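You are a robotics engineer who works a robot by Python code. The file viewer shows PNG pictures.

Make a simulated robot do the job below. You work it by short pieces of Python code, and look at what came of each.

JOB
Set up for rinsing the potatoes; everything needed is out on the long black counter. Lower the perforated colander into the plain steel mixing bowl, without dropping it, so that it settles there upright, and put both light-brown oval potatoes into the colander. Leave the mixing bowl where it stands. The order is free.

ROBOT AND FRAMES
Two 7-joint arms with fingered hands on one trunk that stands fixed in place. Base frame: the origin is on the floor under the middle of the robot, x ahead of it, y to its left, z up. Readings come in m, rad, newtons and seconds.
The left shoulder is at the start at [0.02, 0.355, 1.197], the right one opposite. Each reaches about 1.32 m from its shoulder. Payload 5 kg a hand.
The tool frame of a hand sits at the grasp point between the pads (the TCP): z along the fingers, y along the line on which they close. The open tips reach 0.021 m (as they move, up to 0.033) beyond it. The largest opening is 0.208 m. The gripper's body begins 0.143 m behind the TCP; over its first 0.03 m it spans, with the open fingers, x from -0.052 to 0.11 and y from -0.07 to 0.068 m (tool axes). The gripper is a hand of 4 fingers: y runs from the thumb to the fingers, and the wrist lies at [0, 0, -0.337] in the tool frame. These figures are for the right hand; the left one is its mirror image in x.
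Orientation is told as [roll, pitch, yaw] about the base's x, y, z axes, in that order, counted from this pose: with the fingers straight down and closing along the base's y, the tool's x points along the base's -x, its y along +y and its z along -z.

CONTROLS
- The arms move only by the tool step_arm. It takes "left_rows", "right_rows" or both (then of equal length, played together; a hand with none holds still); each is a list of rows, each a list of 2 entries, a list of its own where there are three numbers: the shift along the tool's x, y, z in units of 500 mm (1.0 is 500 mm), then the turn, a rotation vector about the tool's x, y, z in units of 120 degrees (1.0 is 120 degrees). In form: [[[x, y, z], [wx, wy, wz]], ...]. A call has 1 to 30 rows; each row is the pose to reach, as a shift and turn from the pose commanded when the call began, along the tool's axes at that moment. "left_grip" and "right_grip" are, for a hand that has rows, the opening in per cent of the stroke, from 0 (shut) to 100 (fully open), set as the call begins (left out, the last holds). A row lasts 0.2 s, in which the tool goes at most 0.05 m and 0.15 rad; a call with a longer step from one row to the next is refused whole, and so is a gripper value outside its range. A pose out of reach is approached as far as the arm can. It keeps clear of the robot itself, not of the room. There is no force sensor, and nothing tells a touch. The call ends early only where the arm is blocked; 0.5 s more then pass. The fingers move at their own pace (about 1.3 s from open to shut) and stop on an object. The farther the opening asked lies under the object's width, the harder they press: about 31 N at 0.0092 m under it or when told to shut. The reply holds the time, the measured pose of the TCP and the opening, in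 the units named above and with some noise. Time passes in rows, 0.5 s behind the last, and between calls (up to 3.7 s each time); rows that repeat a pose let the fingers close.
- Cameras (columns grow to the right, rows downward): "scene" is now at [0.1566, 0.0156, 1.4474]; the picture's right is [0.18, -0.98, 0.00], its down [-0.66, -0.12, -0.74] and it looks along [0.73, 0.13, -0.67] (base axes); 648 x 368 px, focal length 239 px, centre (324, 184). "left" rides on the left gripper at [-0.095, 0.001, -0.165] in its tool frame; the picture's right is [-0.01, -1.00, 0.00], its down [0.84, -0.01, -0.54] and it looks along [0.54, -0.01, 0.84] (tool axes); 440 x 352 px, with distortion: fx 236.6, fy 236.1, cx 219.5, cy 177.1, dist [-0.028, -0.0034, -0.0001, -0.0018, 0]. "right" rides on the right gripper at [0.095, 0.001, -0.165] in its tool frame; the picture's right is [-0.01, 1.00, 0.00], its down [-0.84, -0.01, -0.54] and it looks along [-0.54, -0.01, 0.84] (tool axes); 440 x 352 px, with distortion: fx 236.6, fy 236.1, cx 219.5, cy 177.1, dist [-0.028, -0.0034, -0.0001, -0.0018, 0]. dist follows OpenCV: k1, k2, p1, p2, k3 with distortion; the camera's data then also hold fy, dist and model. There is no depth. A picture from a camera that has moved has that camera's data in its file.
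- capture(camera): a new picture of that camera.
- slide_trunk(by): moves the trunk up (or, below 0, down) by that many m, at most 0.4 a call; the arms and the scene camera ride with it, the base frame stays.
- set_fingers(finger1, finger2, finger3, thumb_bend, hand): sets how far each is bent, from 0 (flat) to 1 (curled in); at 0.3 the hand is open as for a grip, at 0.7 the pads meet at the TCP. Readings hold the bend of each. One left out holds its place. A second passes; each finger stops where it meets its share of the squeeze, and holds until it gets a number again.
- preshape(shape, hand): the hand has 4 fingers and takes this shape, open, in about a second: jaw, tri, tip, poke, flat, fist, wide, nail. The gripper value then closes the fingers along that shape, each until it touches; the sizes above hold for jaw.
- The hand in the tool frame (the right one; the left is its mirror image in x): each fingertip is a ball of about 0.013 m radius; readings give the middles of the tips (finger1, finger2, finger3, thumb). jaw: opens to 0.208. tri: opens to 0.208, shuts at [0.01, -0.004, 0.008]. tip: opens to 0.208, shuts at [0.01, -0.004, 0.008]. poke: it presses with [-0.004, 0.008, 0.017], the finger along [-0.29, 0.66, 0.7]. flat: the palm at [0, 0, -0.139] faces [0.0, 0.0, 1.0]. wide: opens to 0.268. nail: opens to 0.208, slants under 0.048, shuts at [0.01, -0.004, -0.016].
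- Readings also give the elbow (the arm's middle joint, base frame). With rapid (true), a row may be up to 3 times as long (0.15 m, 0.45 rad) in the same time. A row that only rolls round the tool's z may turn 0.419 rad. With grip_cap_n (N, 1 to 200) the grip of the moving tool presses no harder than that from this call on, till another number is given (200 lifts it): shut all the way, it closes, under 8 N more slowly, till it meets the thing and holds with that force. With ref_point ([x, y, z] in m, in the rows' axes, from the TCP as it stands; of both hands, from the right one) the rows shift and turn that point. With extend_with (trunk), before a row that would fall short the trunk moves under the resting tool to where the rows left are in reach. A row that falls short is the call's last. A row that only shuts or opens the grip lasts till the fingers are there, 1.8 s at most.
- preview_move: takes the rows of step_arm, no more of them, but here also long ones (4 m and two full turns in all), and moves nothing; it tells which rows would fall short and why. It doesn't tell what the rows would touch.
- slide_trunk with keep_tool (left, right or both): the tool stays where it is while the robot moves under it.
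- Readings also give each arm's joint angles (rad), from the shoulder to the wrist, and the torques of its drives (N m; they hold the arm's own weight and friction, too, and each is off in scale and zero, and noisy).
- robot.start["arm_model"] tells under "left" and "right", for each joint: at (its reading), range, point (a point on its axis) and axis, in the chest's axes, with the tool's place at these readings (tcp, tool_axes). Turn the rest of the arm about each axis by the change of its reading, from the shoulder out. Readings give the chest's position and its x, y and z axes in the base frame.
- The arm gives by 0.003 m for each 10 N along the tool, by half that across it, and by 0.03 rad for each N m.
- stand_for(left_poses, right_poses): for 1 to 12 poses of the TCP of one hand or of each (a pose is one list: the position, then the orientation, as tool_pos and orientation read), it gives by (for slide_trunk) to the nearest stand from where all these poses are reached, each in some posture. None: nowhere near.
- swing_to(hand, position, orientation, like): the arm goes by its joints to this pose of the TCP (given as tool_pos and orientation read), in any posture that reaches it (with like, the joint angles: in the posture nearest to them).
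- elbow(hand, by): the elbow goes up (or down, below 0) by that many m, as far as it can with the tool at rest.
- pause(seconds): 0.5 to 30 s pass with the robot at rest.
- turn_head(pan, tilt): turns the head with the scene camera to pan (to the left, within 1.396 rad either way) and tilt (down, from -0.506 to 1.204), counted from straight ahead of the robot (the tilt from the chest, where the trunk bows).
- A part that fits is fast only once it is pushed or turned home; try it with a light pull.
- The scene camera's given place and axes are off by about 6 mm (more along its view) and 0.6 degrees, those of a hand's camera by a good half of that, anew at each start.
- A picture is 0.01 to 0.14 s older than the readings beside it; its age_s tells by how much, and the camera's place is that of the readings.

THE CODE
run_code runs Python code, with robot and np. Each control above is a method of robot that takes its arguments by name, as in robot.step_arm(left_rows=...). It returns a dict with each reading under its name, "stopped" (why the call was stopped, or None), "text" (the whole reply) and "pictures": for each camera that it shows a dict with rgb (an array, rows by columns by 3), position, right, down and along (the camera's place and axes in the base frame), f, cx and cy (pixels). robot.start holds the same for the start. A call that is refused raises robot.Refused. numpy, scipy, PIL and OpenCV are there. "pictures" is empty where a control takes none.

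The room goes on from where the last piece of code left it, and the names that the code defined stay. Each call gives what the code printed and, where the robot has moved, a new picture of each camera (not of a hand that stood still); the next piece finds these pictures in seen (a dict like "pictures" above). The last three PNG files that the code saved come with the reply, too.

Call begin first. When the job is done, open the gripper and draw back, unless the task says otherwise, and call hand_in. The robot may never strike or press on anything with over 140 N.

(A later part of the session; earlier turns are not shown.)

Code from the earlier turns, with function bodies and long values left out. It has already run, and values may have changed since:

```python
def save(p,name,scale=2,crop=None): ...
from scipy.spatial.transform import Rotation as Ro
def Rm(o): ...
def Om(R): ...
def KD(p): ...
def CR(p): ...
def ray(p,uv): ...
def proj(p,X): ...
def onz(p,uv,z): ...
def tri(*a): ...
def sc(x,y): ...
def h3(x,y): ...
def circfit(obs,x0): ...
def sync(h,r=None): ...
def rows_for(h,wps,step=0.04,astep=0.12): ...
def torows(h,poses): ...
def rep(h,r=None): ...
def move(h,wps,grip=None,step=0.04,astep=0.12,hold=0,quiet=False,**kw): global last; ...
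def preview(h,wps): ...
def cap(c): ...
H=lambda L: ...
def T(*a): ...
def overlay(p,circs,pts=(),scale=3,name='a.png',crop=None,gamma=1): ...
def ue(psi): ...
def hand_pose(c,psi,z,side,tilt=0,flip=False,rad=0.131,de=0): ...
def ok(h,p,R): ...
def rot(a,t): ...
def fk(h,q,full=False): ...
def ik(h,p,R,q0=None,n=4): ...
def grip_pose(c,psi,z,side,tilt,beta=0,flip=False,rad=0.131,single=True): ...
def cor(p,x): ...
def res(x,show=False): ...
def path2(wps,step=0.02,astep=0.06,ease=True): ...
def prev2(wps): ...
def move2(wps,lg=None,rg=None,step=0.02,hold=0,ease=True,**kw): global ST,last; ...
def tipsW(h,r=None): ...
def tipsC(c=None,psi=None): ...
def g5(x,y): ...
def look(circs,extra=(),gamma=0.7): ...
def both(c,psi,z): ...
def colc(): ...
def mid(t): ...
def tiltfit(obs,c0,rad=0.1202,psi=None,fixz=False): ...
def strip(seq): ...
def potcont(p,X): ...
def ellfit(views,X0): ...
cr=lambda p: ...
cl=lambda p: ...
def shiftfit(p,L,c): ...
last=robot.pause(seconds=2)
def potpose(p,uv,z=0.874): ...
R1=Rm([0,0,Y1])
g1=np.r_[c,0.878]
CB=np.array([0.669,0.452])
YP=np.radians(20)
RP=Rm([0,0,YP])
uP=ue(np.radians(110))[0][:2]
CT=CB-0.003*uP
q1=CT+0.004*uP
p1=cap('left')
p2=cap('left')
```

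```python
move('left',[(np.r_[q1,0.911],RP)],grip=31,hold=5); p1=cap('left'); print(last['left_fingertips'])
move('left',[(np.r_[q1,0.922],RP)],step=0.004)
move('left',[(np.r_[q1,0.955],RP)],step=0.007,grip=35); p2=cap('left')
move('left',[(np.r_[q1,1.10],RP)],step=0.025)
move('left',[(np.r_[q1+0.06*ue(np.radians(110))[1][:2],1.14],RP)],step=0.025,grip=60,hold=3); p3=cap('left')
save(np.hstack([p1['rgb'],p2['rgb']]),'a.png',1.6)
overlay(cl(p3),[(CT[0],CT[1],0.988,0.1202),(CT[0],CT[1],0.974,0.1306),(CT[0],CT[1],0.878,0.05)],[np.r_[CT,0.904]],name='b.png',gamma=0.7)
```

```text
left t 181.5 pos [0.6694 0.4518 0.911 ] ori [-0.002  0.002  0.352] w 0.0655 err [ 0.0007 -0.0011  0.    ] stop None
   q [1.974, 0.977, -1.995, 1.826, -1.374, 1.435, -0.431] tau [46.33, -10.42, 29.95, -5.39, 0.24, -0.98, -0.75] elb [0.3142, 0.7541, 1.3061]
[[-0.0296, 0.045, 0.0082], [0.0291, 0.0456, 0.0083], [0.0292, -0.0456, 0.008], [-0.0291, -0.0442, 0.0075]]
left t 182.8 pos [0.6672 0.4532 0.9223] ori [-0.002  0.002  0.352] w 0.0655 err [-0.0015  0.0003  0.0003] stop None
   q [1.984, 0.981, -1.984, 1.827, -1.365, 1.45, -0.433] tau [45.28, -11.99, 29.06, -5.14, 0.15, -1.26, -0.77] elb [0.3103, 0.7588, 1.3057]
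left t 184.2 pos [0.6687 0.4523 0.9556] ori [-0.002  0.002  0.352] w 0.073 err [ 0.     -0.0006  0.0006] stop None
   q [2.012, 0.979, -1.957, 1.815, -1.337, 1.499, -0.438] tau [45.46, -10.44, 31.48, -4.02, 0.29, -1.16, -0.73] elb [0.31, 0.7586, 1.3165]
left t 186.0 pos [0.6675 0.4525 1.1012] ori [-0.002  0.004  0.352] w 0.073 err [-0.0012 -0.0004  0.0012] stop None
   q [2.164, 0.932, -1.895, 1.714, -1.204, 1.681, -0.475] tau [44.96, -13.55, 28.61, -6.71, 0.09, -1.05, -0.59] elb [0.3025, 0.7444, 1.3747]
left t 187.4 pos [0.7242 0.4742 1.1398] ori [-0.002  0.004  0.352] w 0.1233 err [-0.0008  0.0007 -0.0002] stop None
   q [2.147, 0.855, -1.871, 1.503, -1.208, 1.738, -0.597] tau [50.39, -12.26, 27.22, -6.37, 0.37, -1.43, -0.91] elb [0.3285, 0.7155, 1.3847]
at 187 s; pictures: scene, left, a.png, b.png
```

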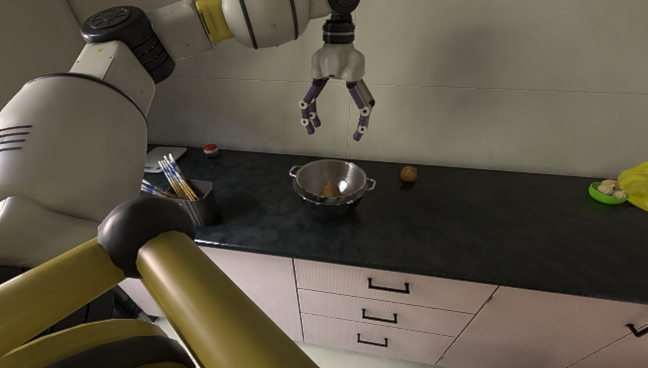

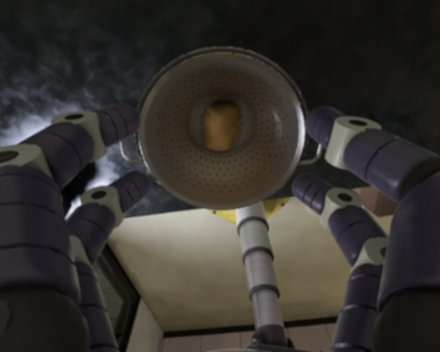

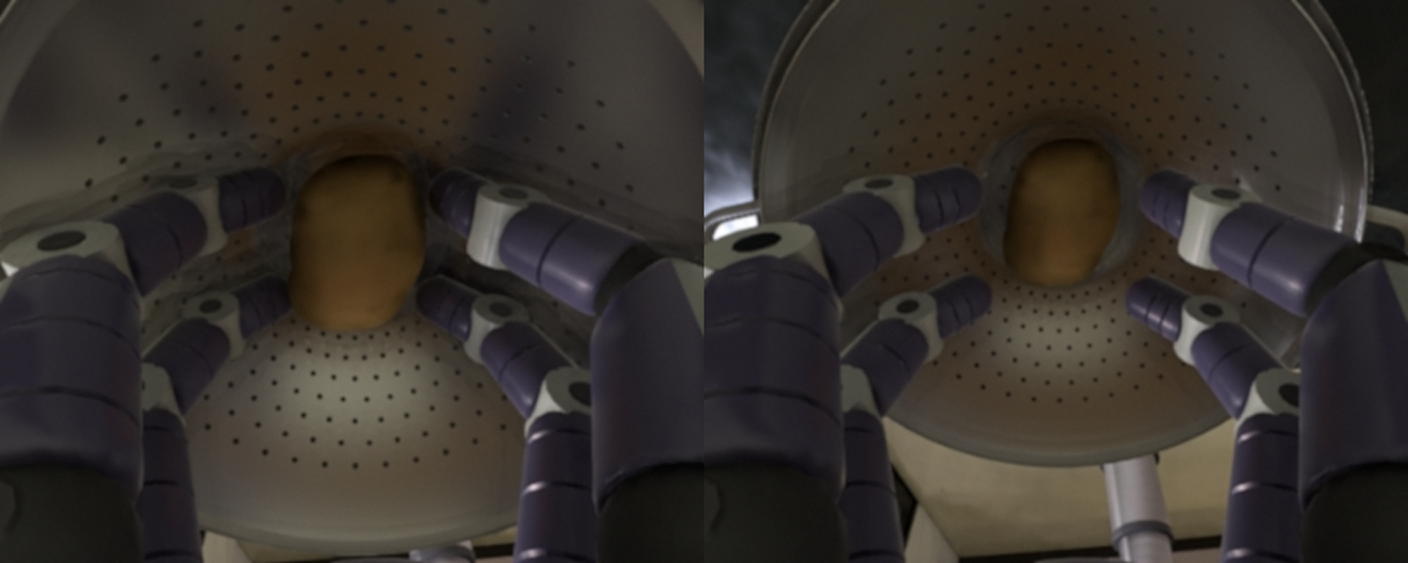

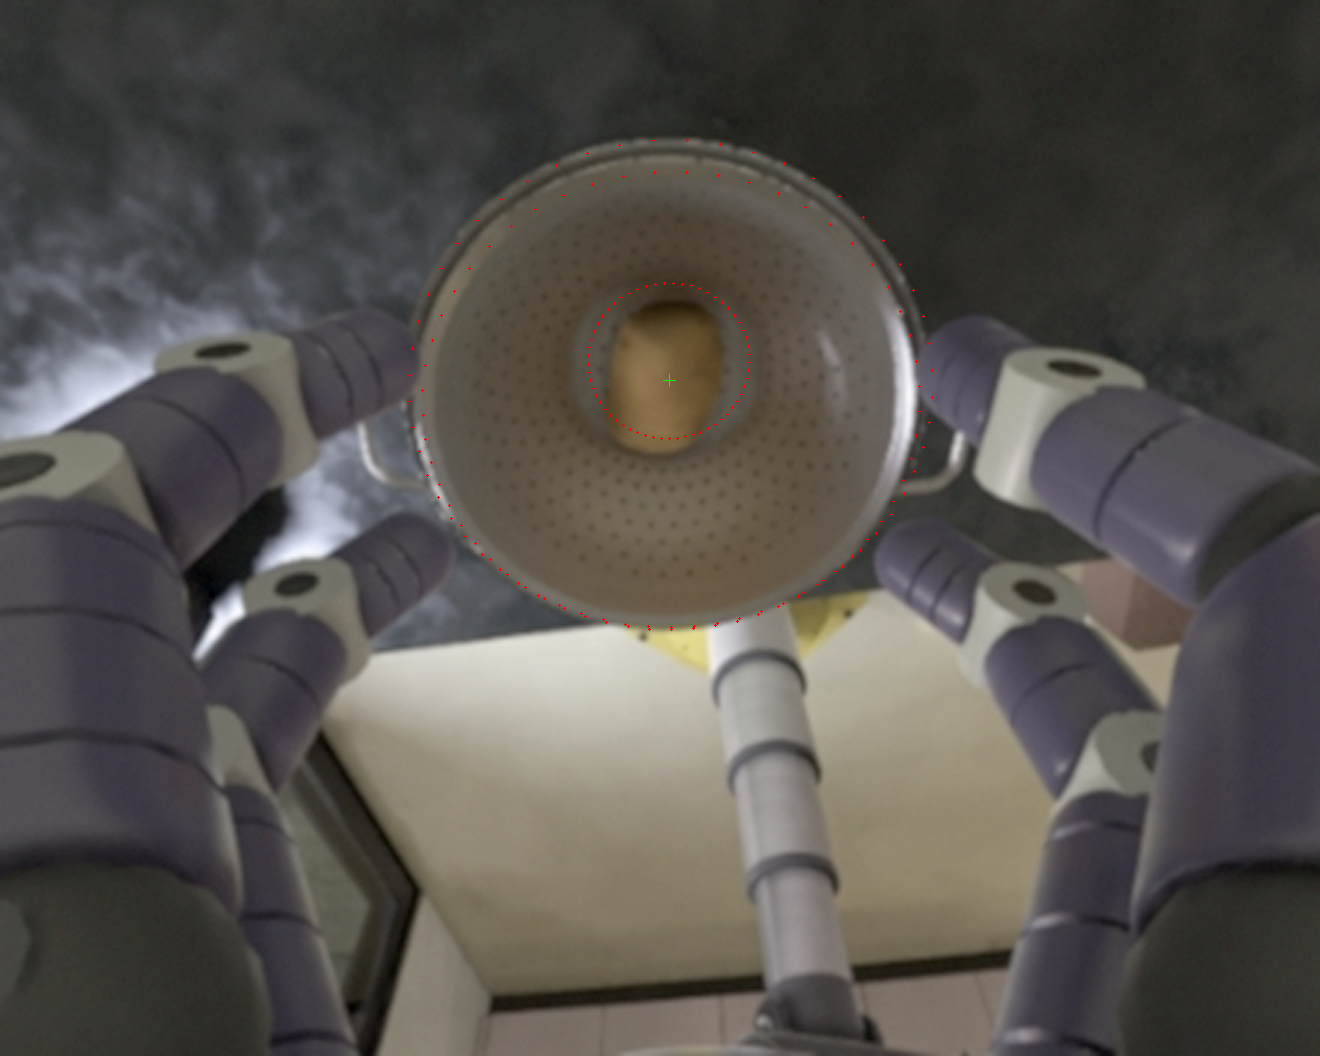

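```python
Y2=np.radians(19); P2=np.array([1.019,0.298])
def R2f(y,lean=11): 
    R=Rm([0,0,y]); return Ro.from_rotvec(-R[:,1]*np.radians(lean)).as_matrix()@R
R2=R2f(Y2); print(R2[:,2])
g2=np.r_[P2,0.871]-0.008*R2[:,2]
nW=np.array([0.864,0.503,0]); print('camera n',(g2+R2@[-0.115,0,-0.143])@nW)
wp=[(g2-0.2*R2[:,2],R2),(g2-0.09*R2[:,2],R2)]
preview('left',wp+[(g2,R2)])
move('left',wp,step=0.025,grip=54,hold=2)
p1=cap('left'); c,W=potpose(cl(p1),proj(cl(p1),np.r_[P2,0.874])[0])
overlay(cl(p1),[],list(tipsW('left'))+[np.r_[P2,0.874]],name='a.png',gamma=0.7)
```

```text
[ 0.1804  0.0621 -0.9816]
camera n 1.1127613818836921
every row is in reach
left fingertips at the last pose, as now bent (base frame): [[1.021, 0.378, 0.877], [0.968, 0.359, 0.866], [1.016, 0.218, 0.866], [1.071, 0.236, 0.878]]
left t 191.6 pos [1.0017 0.2919 0.9674] ori [-0.001 -0.193  0.333] w 0.1119 err [ 0.0004 -0.      0.0002] stop None
   q [1.801, 0.279, -1.895, 0.81, -1.374, 1.408, -0.735] tau [72.37, 1.04, 21.7, -8.91, -0.05, -1.57, -0.66] elb [0.5098, 0.4603, 1.3013]
centroid [1.0192 0.2984] axis 13.4229761525544 ((1019.7533569335938, 299.17291259765625), (96.45970153808594, 68.19578552246094), 19.78084373474121)
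at 192 s; pictures: scene, left, a.png
```

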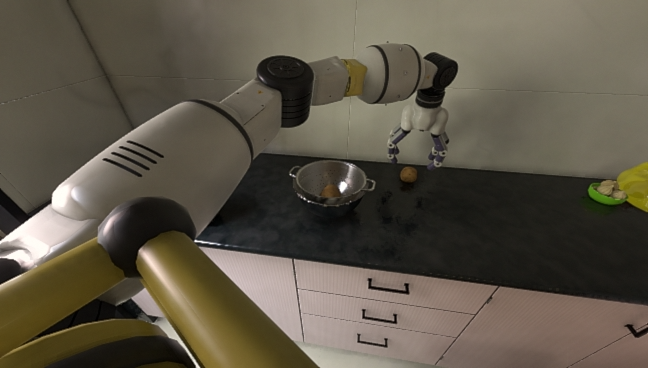

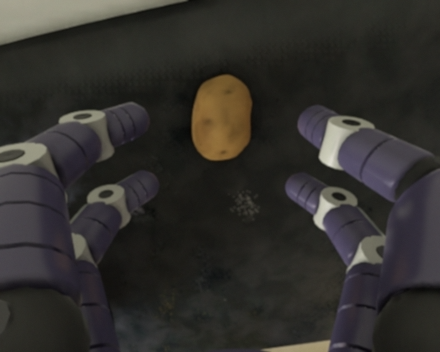

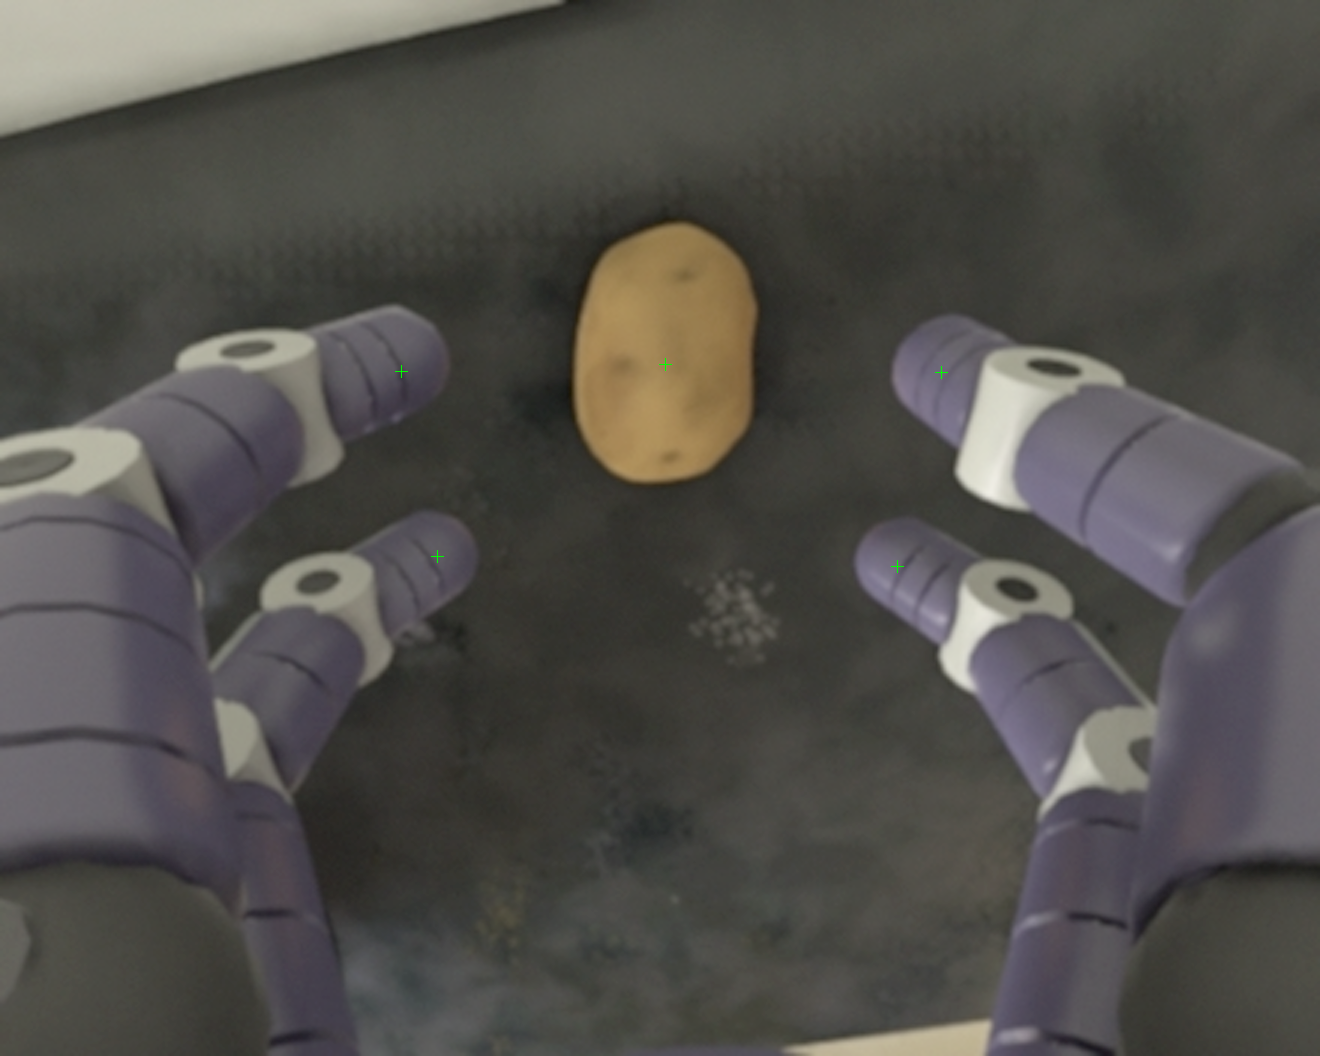

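```python
R2=R2f(np.radians(16),10); g2=np.r_[1.0192,0.2985,0.870]-0.008*R2[:,2]
move('left',[(g2-0.045*R2[:,2],R2)],step=0.015,hold=1); p1=cap('left')
c1,_=potpose(cl(p1),proj(cl(p1),np.r_[P2,0.874])[0])
if np.linalg.norm(c1-P2)<0.008:
    move('left',[(g2,R2)],step=0.012,hold=1)
p2=cap('left'); print(tipsW('left'))
save(np.hstack([p1['rgb'],p2['rgb']]),'a.png',1.6)
```

```text
left t 193.0 pos [1.0094 0.2968 0.9229] ori [-0.003 -0.174  0.282] w 0.1119 err [-0.001   0.0008  0.0007] stop None
   q [1.744, 0.269, -1.888, 0.761, -1.377, 1.377, -0.819] tau [72.46, -0.83, 17.48, -6.95, -0.31, -1.79, -1.14] elb [0.5175, 0.4551, 1.2748]
centroid [1.0169 0.2962] axis 13.419529838905659 ((1017.535888671875, 296.8929443359375), (98.67032623291016, 67.67534637451172), 19.769607543945312)
left t 194.4 pos [1.0167 0.2976 0.8799] ori [ 0.    -0.175  0.281] w 0.1119 err [-0.0012 -0.0005  0.002 ] stop None
   q [1.691, 0.25, -1.892, 0.719, -1.391, 1.339, -0.834] tau [71.0, 0.25, 17.95, -5.44, -0.11, -1.64, -0.64] elb [0.5197, 0.4464, 1.2482]
[[1.0263 0.3705 0.8775]
 [0.9724 0.3549 0.867 ]
 [1.0089 0.2235 0.8672]
 [1.0659 0.2403 0.8776]]
at 194 s; pictures: scene, left, a.png
```

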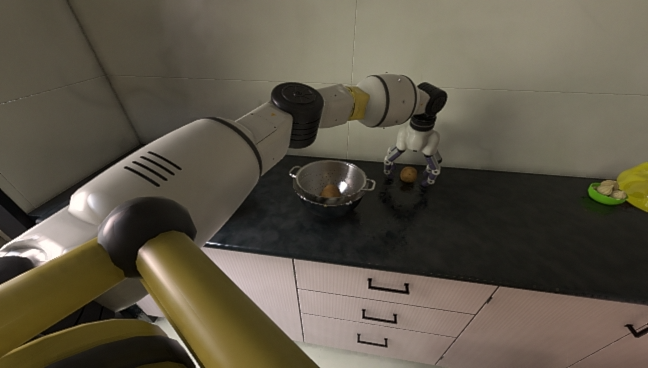

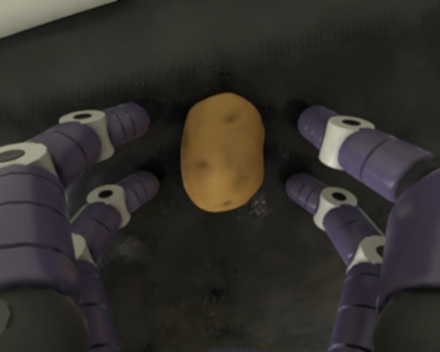

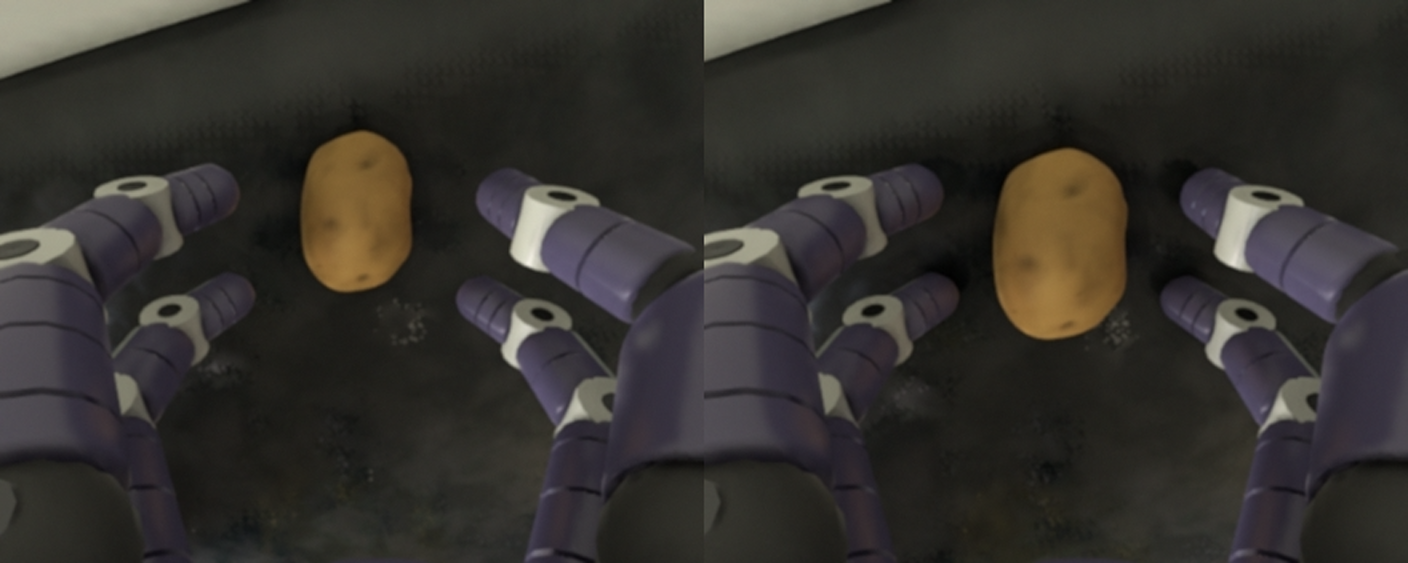

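```python
g2=g2-[0,0,0.002]
move('left',[(g2,R2)],hold=1)
move('left',[(g2,R2)],grip=0,hold=5,grip_cap_n=18); print(last['left_fingertips'],last['left_bend']); p1=cap('left')
move('left',[(g2-0.025*R2[:,2],R2)],step=0.008,hold=6); print(last['left_fingertips'],last['left_bend']); p2=cap('left')
save(np.hstack([p1['rgb'],p2['rgb']]),'a.png',1.6)
save(cap('scene'),'b.png',6,(350,100,490,210))
```

```text
left t 195.3 pos [1.0169 0.2974 0.8802] ori [-0.002 -0.17   0.28 ] w 0.1121 err [-0.001  -0.0007  0.0043] stop None
   q [1.689, 0.246, -1.89, 0.71, -1.388, 1.342, -0.84] tau [68.8, 0.32, 17.67, -6.57, -0.56, -1.89, -0.85] elb [0.5219, 0.4471, 1.2481]
left t 198.8 pos [1.0164 0.296  0.8799] ori [-0.007 -0.172  0.284] w 0.0608 err [-0.0015 -0.0021  0.004 ] stop None
   q [1.689, 0.25, -1.888, 0.714, -1.388, 1.339, -0.838] tau [67.22, 2.81, 17.24, -5.05, -0.31, -1.13, -0.93] elb [0.5223, 0.446, 1.2486]
[[-0.0291, 0.0402, 0.0095], [0.029, 0.0651, 0.0081], [0.0291, -0.0403, 0.0092], [-0.0309, -0.0405, 0.009]] [0.59, 0.5, 0.6, 0.6]
left t 200.9 pos [1.013  0.2967 0.9004] ori [-0.004 -0.174  0.284] w 0.0527 err [-0.0007 -0.0002 -0.0001] stop None
   q [1.714, 0.26, -1.885, 0.74, -1.389, 1.358, -0.826] tau [73.7, 0.48, 19.43, -5.65, -0.36, -1.89, -0.79] elb [0.5216, 0.4518, 1.2575]
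[[-0.0294, 0.0409, 0.0092], [0.0294, 0.0447, 0.0063], [0.0291, -0.0321, 0.0076], [-0.0291, -0.0339, 0.0069]] [0.59, 0.58, 0.63, 0.61]
at 201 s; pictures: scene, left, a.png, b.png
```

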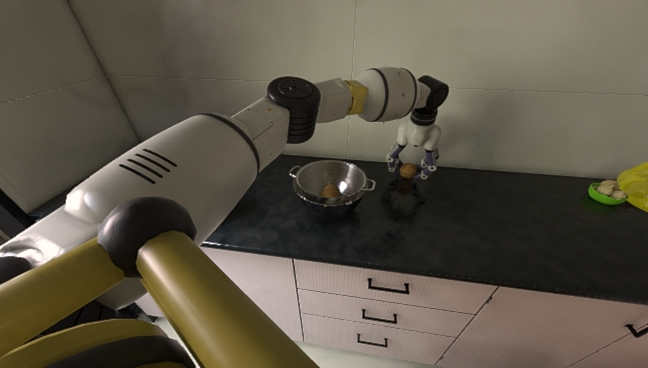

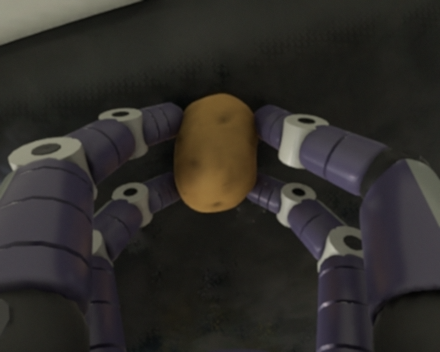

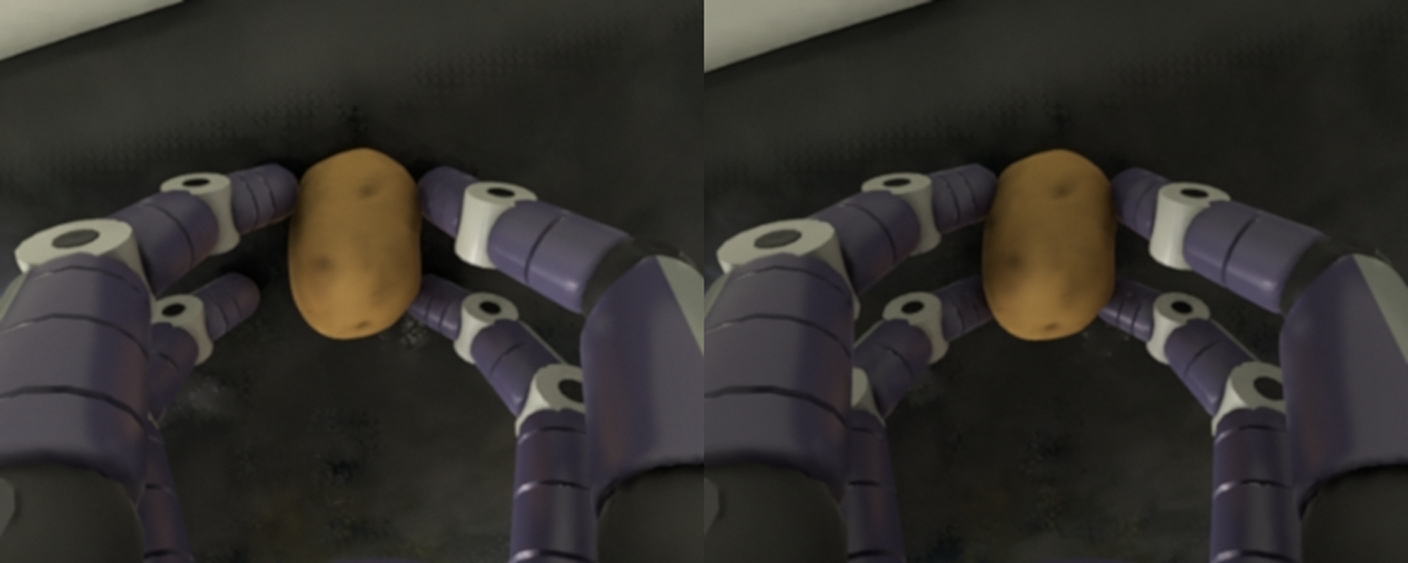

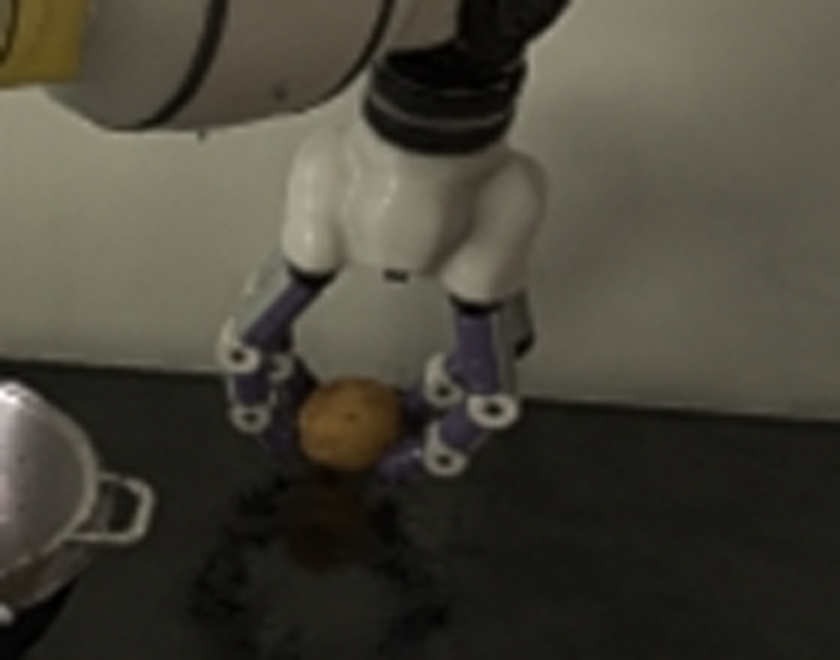

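```python
FZ=0.880
rng=np.random.default_rng(1); sph=rng.normal(size=(600,3)); sph/=np.linalg.norm(sph,axis=1)[:,None]
ell=sph/ (np.abs(sph)**2.3).sum(1)[:,None]**(1/2.3)*[0.048,0.034,0.027]
uu,ee=ue(np.radians(110))
pot1W=np.r_[CT+0.002*uP,FZ+0.027]+ell@Rm([0,0,np.radians(15)]).T
from scipy.spatial import cKDTree
kd=cKDTree(pot1W)
def handballs(extra):
    B=[]
    for x,y in[(-.029,.041),(.029,.045),(.029,-.032),(-.029,-.034)]:
        sg=np.sign(y); yt=abs(y)+extra
        B.append((x,sg*yt,.008,.014))
        for dx in(-.008,.008):
            B.append((x+dx,sg*(yt+.023),-.014,.013)); B.append((x+dx,sg*(.079+(yt-.043)*.55),-.062,.015))
    return np.array(B)
def wallclear(P,r):
    d=P-np.r_[CT,FZ+0.1007]; rr=np.hypot(d[:,0],d[:,1])
    c=0.109-np.linalg.norm(d,axis=1)-r
    hi=P[:,2]>0.988; c[hi]=(np.hypot(np.maximum(0.111-rr,0),P[:,2]-0.988)-r)[hi]; return c.min()
def placeR(t): return Ro.from_rotvec(-ee*np.radians(t)).as_matrix()@R2f(YP,5)
for t in (0,10,20,30):
    R=placeR(t); best=[]
    for off in np.arange(0.0,0.06,0.005):
        for z in np.arange(0.93,1.0,0.002):
            pc_=np.r_[CT-off*uP,z]; tcp=pc_-R@[0,0.005,0.002]; good=True
            for ex in(0,0.008):
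                B=handballs(ex); P=tcp+B[:,:3]@R.T
                good&=wallclear(P,B[:,3])>0.002 and (kd.query(P)[0]-B[:,3]).min()>0.001
            Pw=pc_+ell@R.T
            good&=kd.query(Pw)[0].min()>0.003 and wallclear(Pw,np.zeros(600))>0 and z>0.94
            if good: best.append((round(off,3),round(z,3),round(kd.query(Pw)[0].min(),3))); break
    print(t,R[:,2]@uu,[tuple(map(float,b)) for b in best])
move('left',[(g2-0.19*R2[:,2],R2)],step=0.025)
move('left',[(np.r_[CT,1.08],R2f(YP,5))],step=0.025,hold=1); print(last['left_fingertips'])
```

```text
0 0.0 [(0.0, 0.964, 0.003), (0.005, 0.966, 0.005), (0.01, 0.964, 0.004), (0.015, 0.964, 0.005), (0.02, 0.976, 0.017), (0.025, 0.988, 0.029), (0.03, 0.99, 0.033), (0.035, 0.992, 0.035), (0.04, 0.992, 0.037)]
10 -0.1729873939250895 [(0.0, 0.966, 0.004), (0.005, 0.964, 0.004), (0.01, 0.966, 0.005), (0.015, 0.964, 0.003), (0.02, 0.962, 0.003), (0.025, 0.972, 0.013), (0.03, 0.976, 0.017), (0.035, 0.98, 0.023), (0.04, 0.98, 0.024), (0.045, 0.992, 0.037)]
20 -0.3407186534216101 [(0.0, 0.974, 0.012), (0.005, 0.972, 0.009), (0.01, 0.966, 0.003), (0.015, 0.966, 0.004), (0.02, 0.968, 0.006), (0.025, 0.97, 0.01), (0.03, 0.97, 0.011), (0.035, 0.97, 0.012), (0.04, 0.97, 0.014), (0.045, 0.982, 0.027), (0.05, 0.992, 0.038), (0.055, 0.996, 0.044)]
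30 -0.4980973490458728 [(0.0, 0.994, 0.03), (0.005, 0.992, 0.028), (0.01, 0.988, 0.024), (0.015, 0.98, 0.016), (0.02, 0.976, 0.013), (0.025, 0.978, 0.016), (0.03, 0.978, 0.017), (0.035, 0.978, 0.018), (0.04, 0.978, 0.02), (0.045, 0.978, 0.023), (0.05, 0.982, 0.028), (0.055, 0.988, 0.036)]
left t 202.8 pos [0.987  0.2894 1.0637] ori [-0.006 -0.18   0.283] w 0.0511 err [0.0009 0.0004 0.0007] stop None
   q [1.899, 0.276, -1.871, 0.791, -1.323, 1.515, -0.808] tau [72.54, -0.22, 22.1, -7.5, -0.23, -1.53, -0.83] elb [0.4968, 0.4574, 1.3469]
left t 206.5 pos [0.67   0.4486 1.0787] ori [ 0.    -0.088  0.35 ] w 0.0511 err [-0.     -0.0006 -0.0013] stop None
   q [2.162, 0.96, -1.908, 1.812, -1.297, 1.611, -0.417] tau [43.77, -15.21, 30.27, -6.55, -0.3, -1.18, -1.05] elb [0.293, 0.7536, 1.3671]
[[-0.0288, 0.0413, 0.0082], [0.0283, 0.0444, 0.006], [0.0287, -0.0335, 0.0085], [-0.0286, -0.0336, 0.0088]]
at 207 s; pictures: scene, left
```

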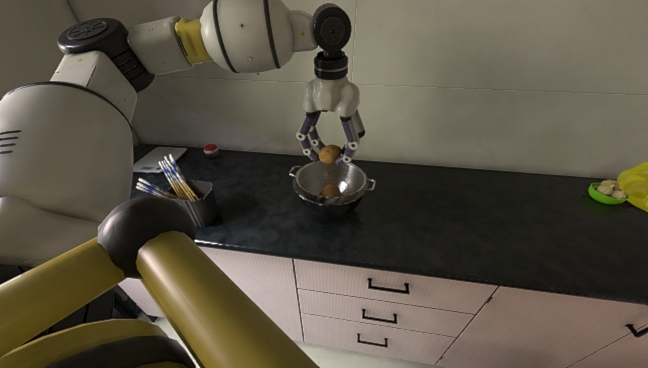

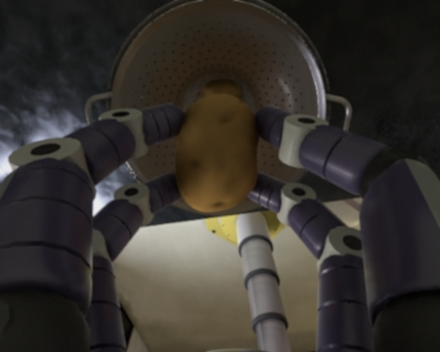

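```python
R3=placeR(12); 
def tcp3(off,z): return np.r_[CT-off*uP,z]-R3@[0,0.005,0.002]
move('left',[(tcp3(0.015,1.03),R3),(tcp3(0.021,0.98),R3)],step=0.012,hold=1); p1=cap('left')
move('left',[(tcp3(0.021,0.962),R3)],step=0.004,hold=1); p2=cap('left'); print(last['left_fingertips'])
save(np.hstack([p1['rgb'],p2['rgb']]),'a.png',1.6)
save(cap('scene'),'b.png',6,(260,110,400,220))
```

```text
left t 209.1 pos [0.6765 0.4269 0.9832] ori [-0.211 -0.085  0.369] w 0.0513 err [-0.0021  0.0017  0.0002] stop None
   q [2.026, 1.082, -1.908, 1.906, -1.342, 1.342, -0.424] tau [44.57, -12.65, 31.2, -4.07, 0.25, -2.44, -1.14] elb [0.267, 0.7907, 1.305]
left t 210.4 pos [0.6791 0.4269 0.9653] ori [-0.209 -0.084  0.371] w 0.052 err [0.0005 0.0017 0.0003] stop None
   q [2.023, 1.082, -1.936, 1.909, -1.354, 1.312, -0.424] tau [43.94, -11.15, 31.39, -4.76, 0.01, -2.16, -0.86] elb [0.2707, 0.7882, 1.3018]
[[-0.0286, 0.0391, 0.0077], [0.0286, 0.0433, 0.005], [0.0287, -0.0335, 0.0085], [-0.0286, -0.0336, 0.0088]]
at 210 s; pictures: scene, left, a.png, b.png
```

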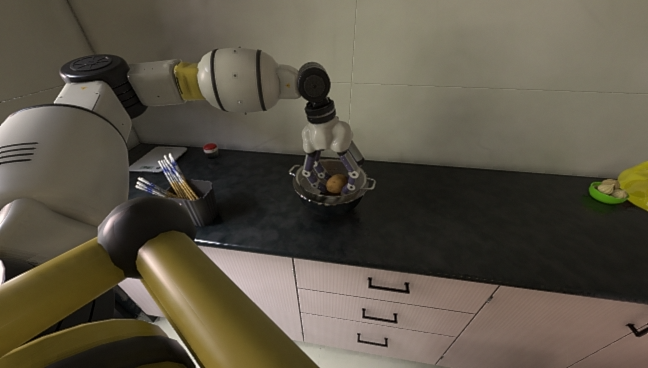

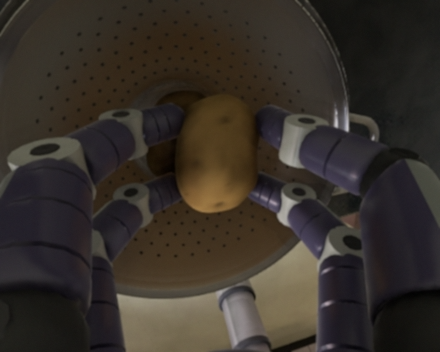

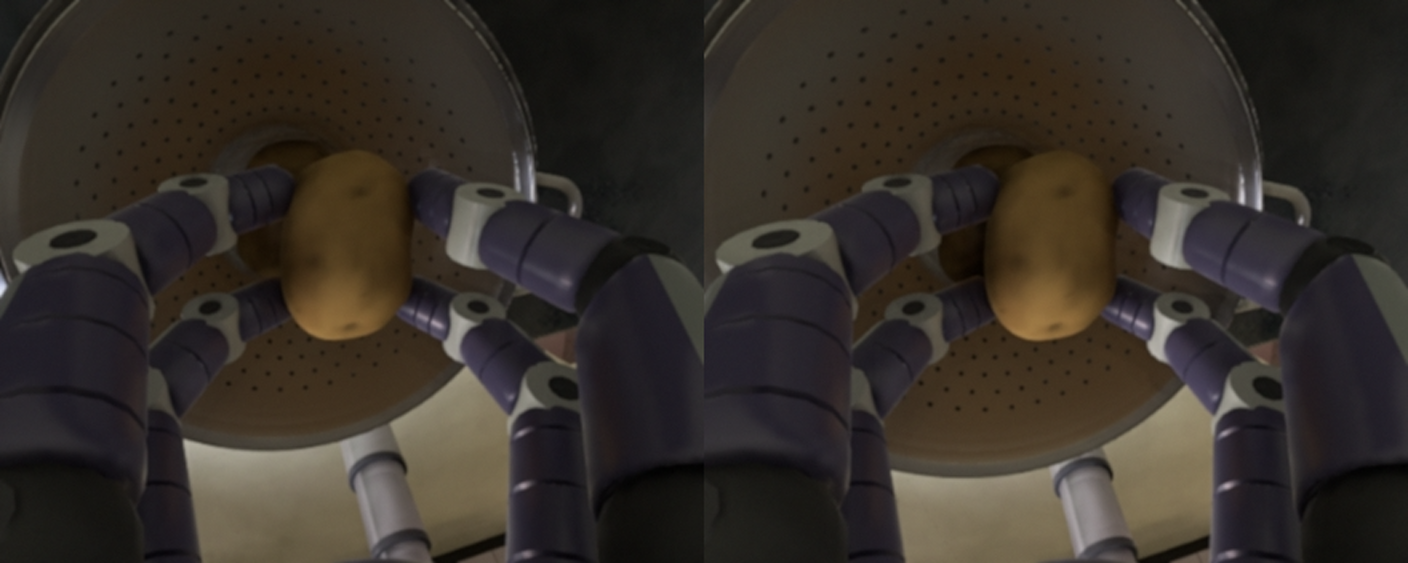

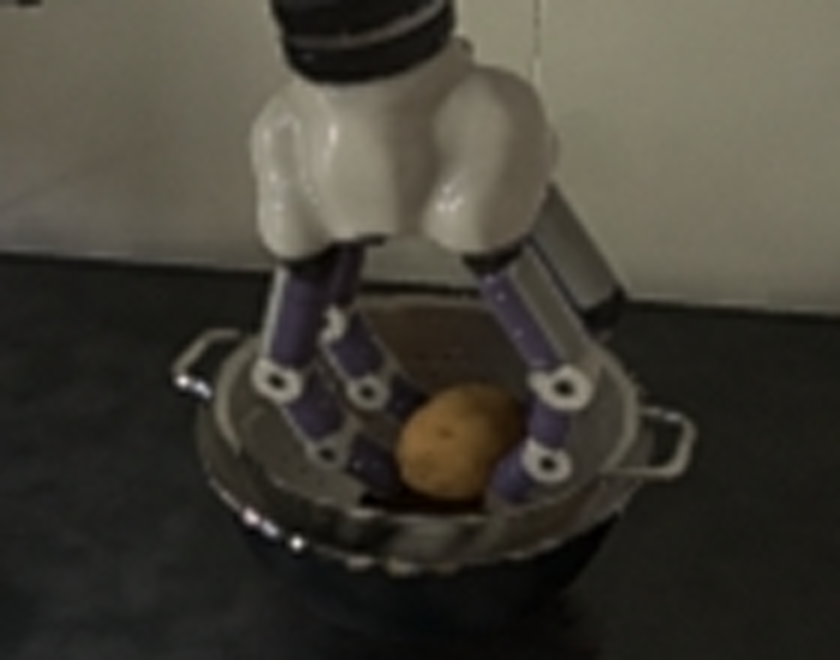

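```python
move('left',[(tcp3(0.024,0.955),R3)],step=0.002,hold=1); p1=cap('left'); print(last['left_fingertips'])
move('left',[(tcp3(0.024,0.955),R3)],grip=30,hold=5); p2=cap('left'); print(last['left_fingertips'])
move('left',[(tcp3(0.022,0.958),R3)],grip=35,hold=4); p3=cap('left'); print(last['left_fingertips'])
save(np.hstack([p1['rgb'],p2['rgb'],p3['rgb']]),'a.png',1.2)
save(cap('scene'),'b.png',6,(260,110,400,220))
```

```text
left t 211.8 pos [0.6791 0.4234 0.9623] ori [-0.203 -0.081  0.372] w 0.0519 err [-0.0005  0.001   0.0043] stop None
   q [2.016, 1.072, -1.937, 1.908, -1.358, 1.312, -0.419] tau [39.26, -12.61, 27.67, -2.57, 0.48, -2.69, -0.8] elb [0.2732, 0.7821, 1.3017]
[[-0.0286, 0.0391, 0.0077], [0.0286, 0.0433, 0.005], [0.0287, -0.0335, 0.0085], [-0.0286, -0.0336, 0.0088]]
left t 214.1 pos [0.6797 0.4231 0.9627] ori [-0.198 -0.088  0.372] w 0.0616 err [0.0001 0.0007 0.0047] stop None
   q [2.019, 1.068, -1.937, 1.909, -1.363, 1.314, -0.41] tau [34.95, -12.68, 24.43, -3.68, 0.05, -2.29, -0.82] elb [0.2721, 0.7846, 1.3033]
[[-0.03, 0.0458, 0.008], [0.0301, 0.0507, 0.0037], [0.029, -0.0378, 0.007], [-0.0295, -0.0401, 0.008]]
left t 215.6 pos [0.6788 0.4255 0.9622] ori [-0.211 -0.087  0.37 ] w 0.0768 err [-0.0001  0.0013  0.0012] stop None
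   q [2.018, 1.08, -1.934, 1.909, -1.358, 1.309, -0.422] tau [38.4, -13.54, 28.15, -2.56, 0.72, -2.43, -0.7] elb [0.2688, 0.7895, 1.3003]
[[-0.0297, 0.0482, 0.0082], [0.0294, 0.058, 0.0077], [0.0289, -0.0501, 0.0084], [-0.0291, -0.0487, 0.0086]]
at 216 s; pictures: scene, left, a.png, b.png
```

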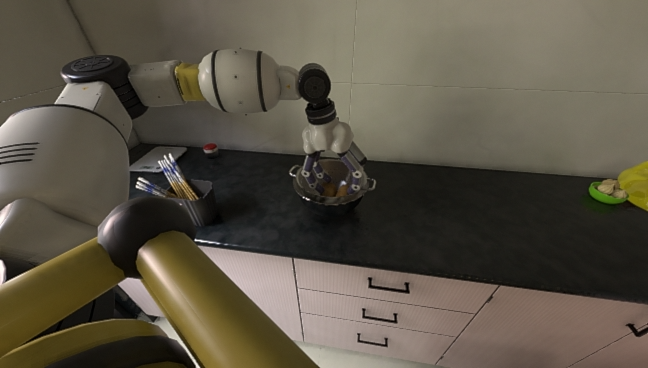

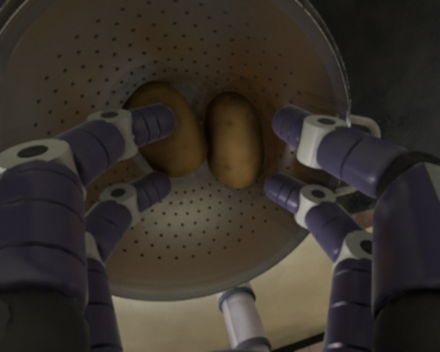

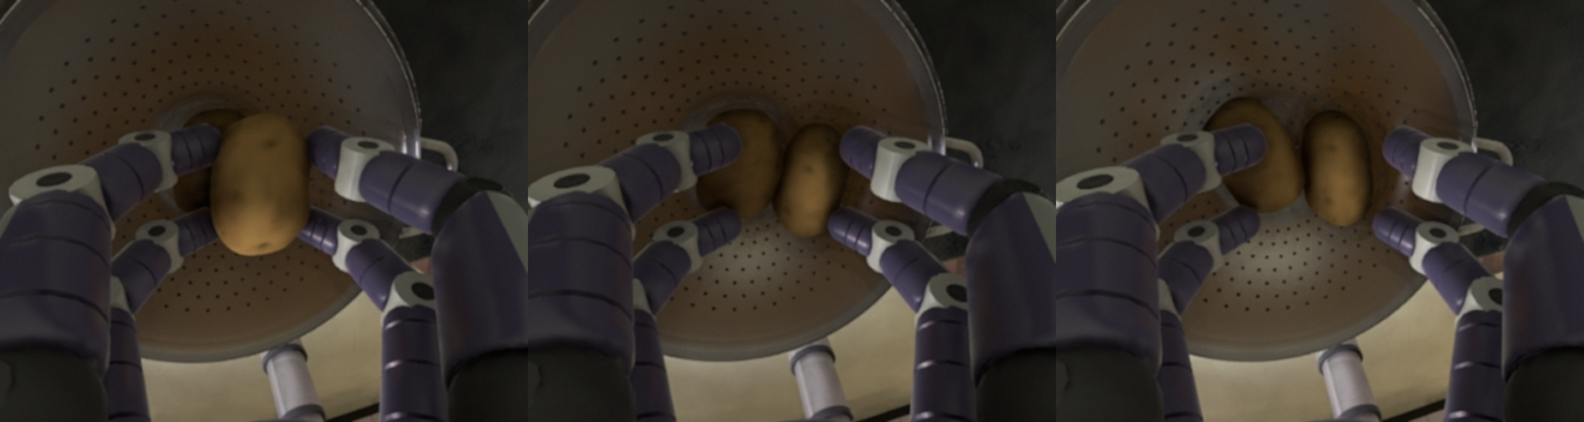

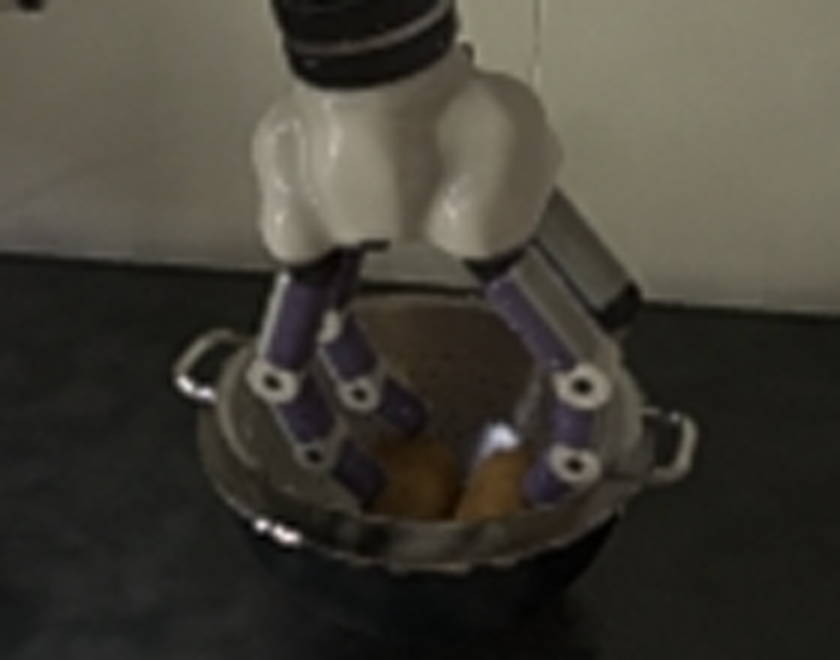

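```python
move('left',[(tcp3(0.012,0.99),R3),(tcp3(0.0,1.08),R3)],step=0.012)
move('left',[(np.r_[CT+0.06*ee[:2],1.15],RP)],grip=100,hold=5,grip_cap_n=200); f1=cap('left')
move('left',[([0.76,0.36,1.17],[0,0,-0.5])],hold=3); f2=cap('left')
circ=[(CT[0],CT[1],0.988,0.1202),(0.6716,0.4529,0.974,0.1306)]
save(f1,'a.png',3); save(f2,'b.png',3)
```

```text
left t 218.5 pos [0.6713 0.4434 1.0835] ori [-0.213 -0.087  0.37 ] w 0.0725 err [-0.0001 -0.0015  0.0005] stop None
   q [2.145, 1.082, -1.862, 1.843, -1.241, 1.484, -0.464] tau [39.68, -15.86, 29.15, -8.0, 0.57, -1.94, -0.78] elb [0.2557, 0.7858, 1.3364]
left t 220.1 pos [0.7246 0.47   1.1491] ori [ 0.001 -0.002  0.35 ] w 0.2077 err [-0.0018  0.0003 -0.0009] stop None
   q [2.166, 0.838, -1.885, 1.492, -1.196, 1.74, -0.597] tau [51.46, -12.72, 29.5, -7.89, 0.04, -1.17, -0.68] elb [0.3306, 0.7095, 1.3951]
left t 222.5 pos [0.7587 0.3597 1.1708] ori [-0.003  0.001 -0.5  ] w 0.2077 err [-0.0013 -0.0003  0.0008] stop None
   q [2.094, 0.658, -1.777, 1.386, -1.185, 1.765, -1.347] tau [54.49, -7.53, 27.19, -6.31, 0.62, -0.91, -0.82] elb [0.3955, 0.6353, 1.4023]
at 223 s; pictures: scene, left, a.png, b.png
```

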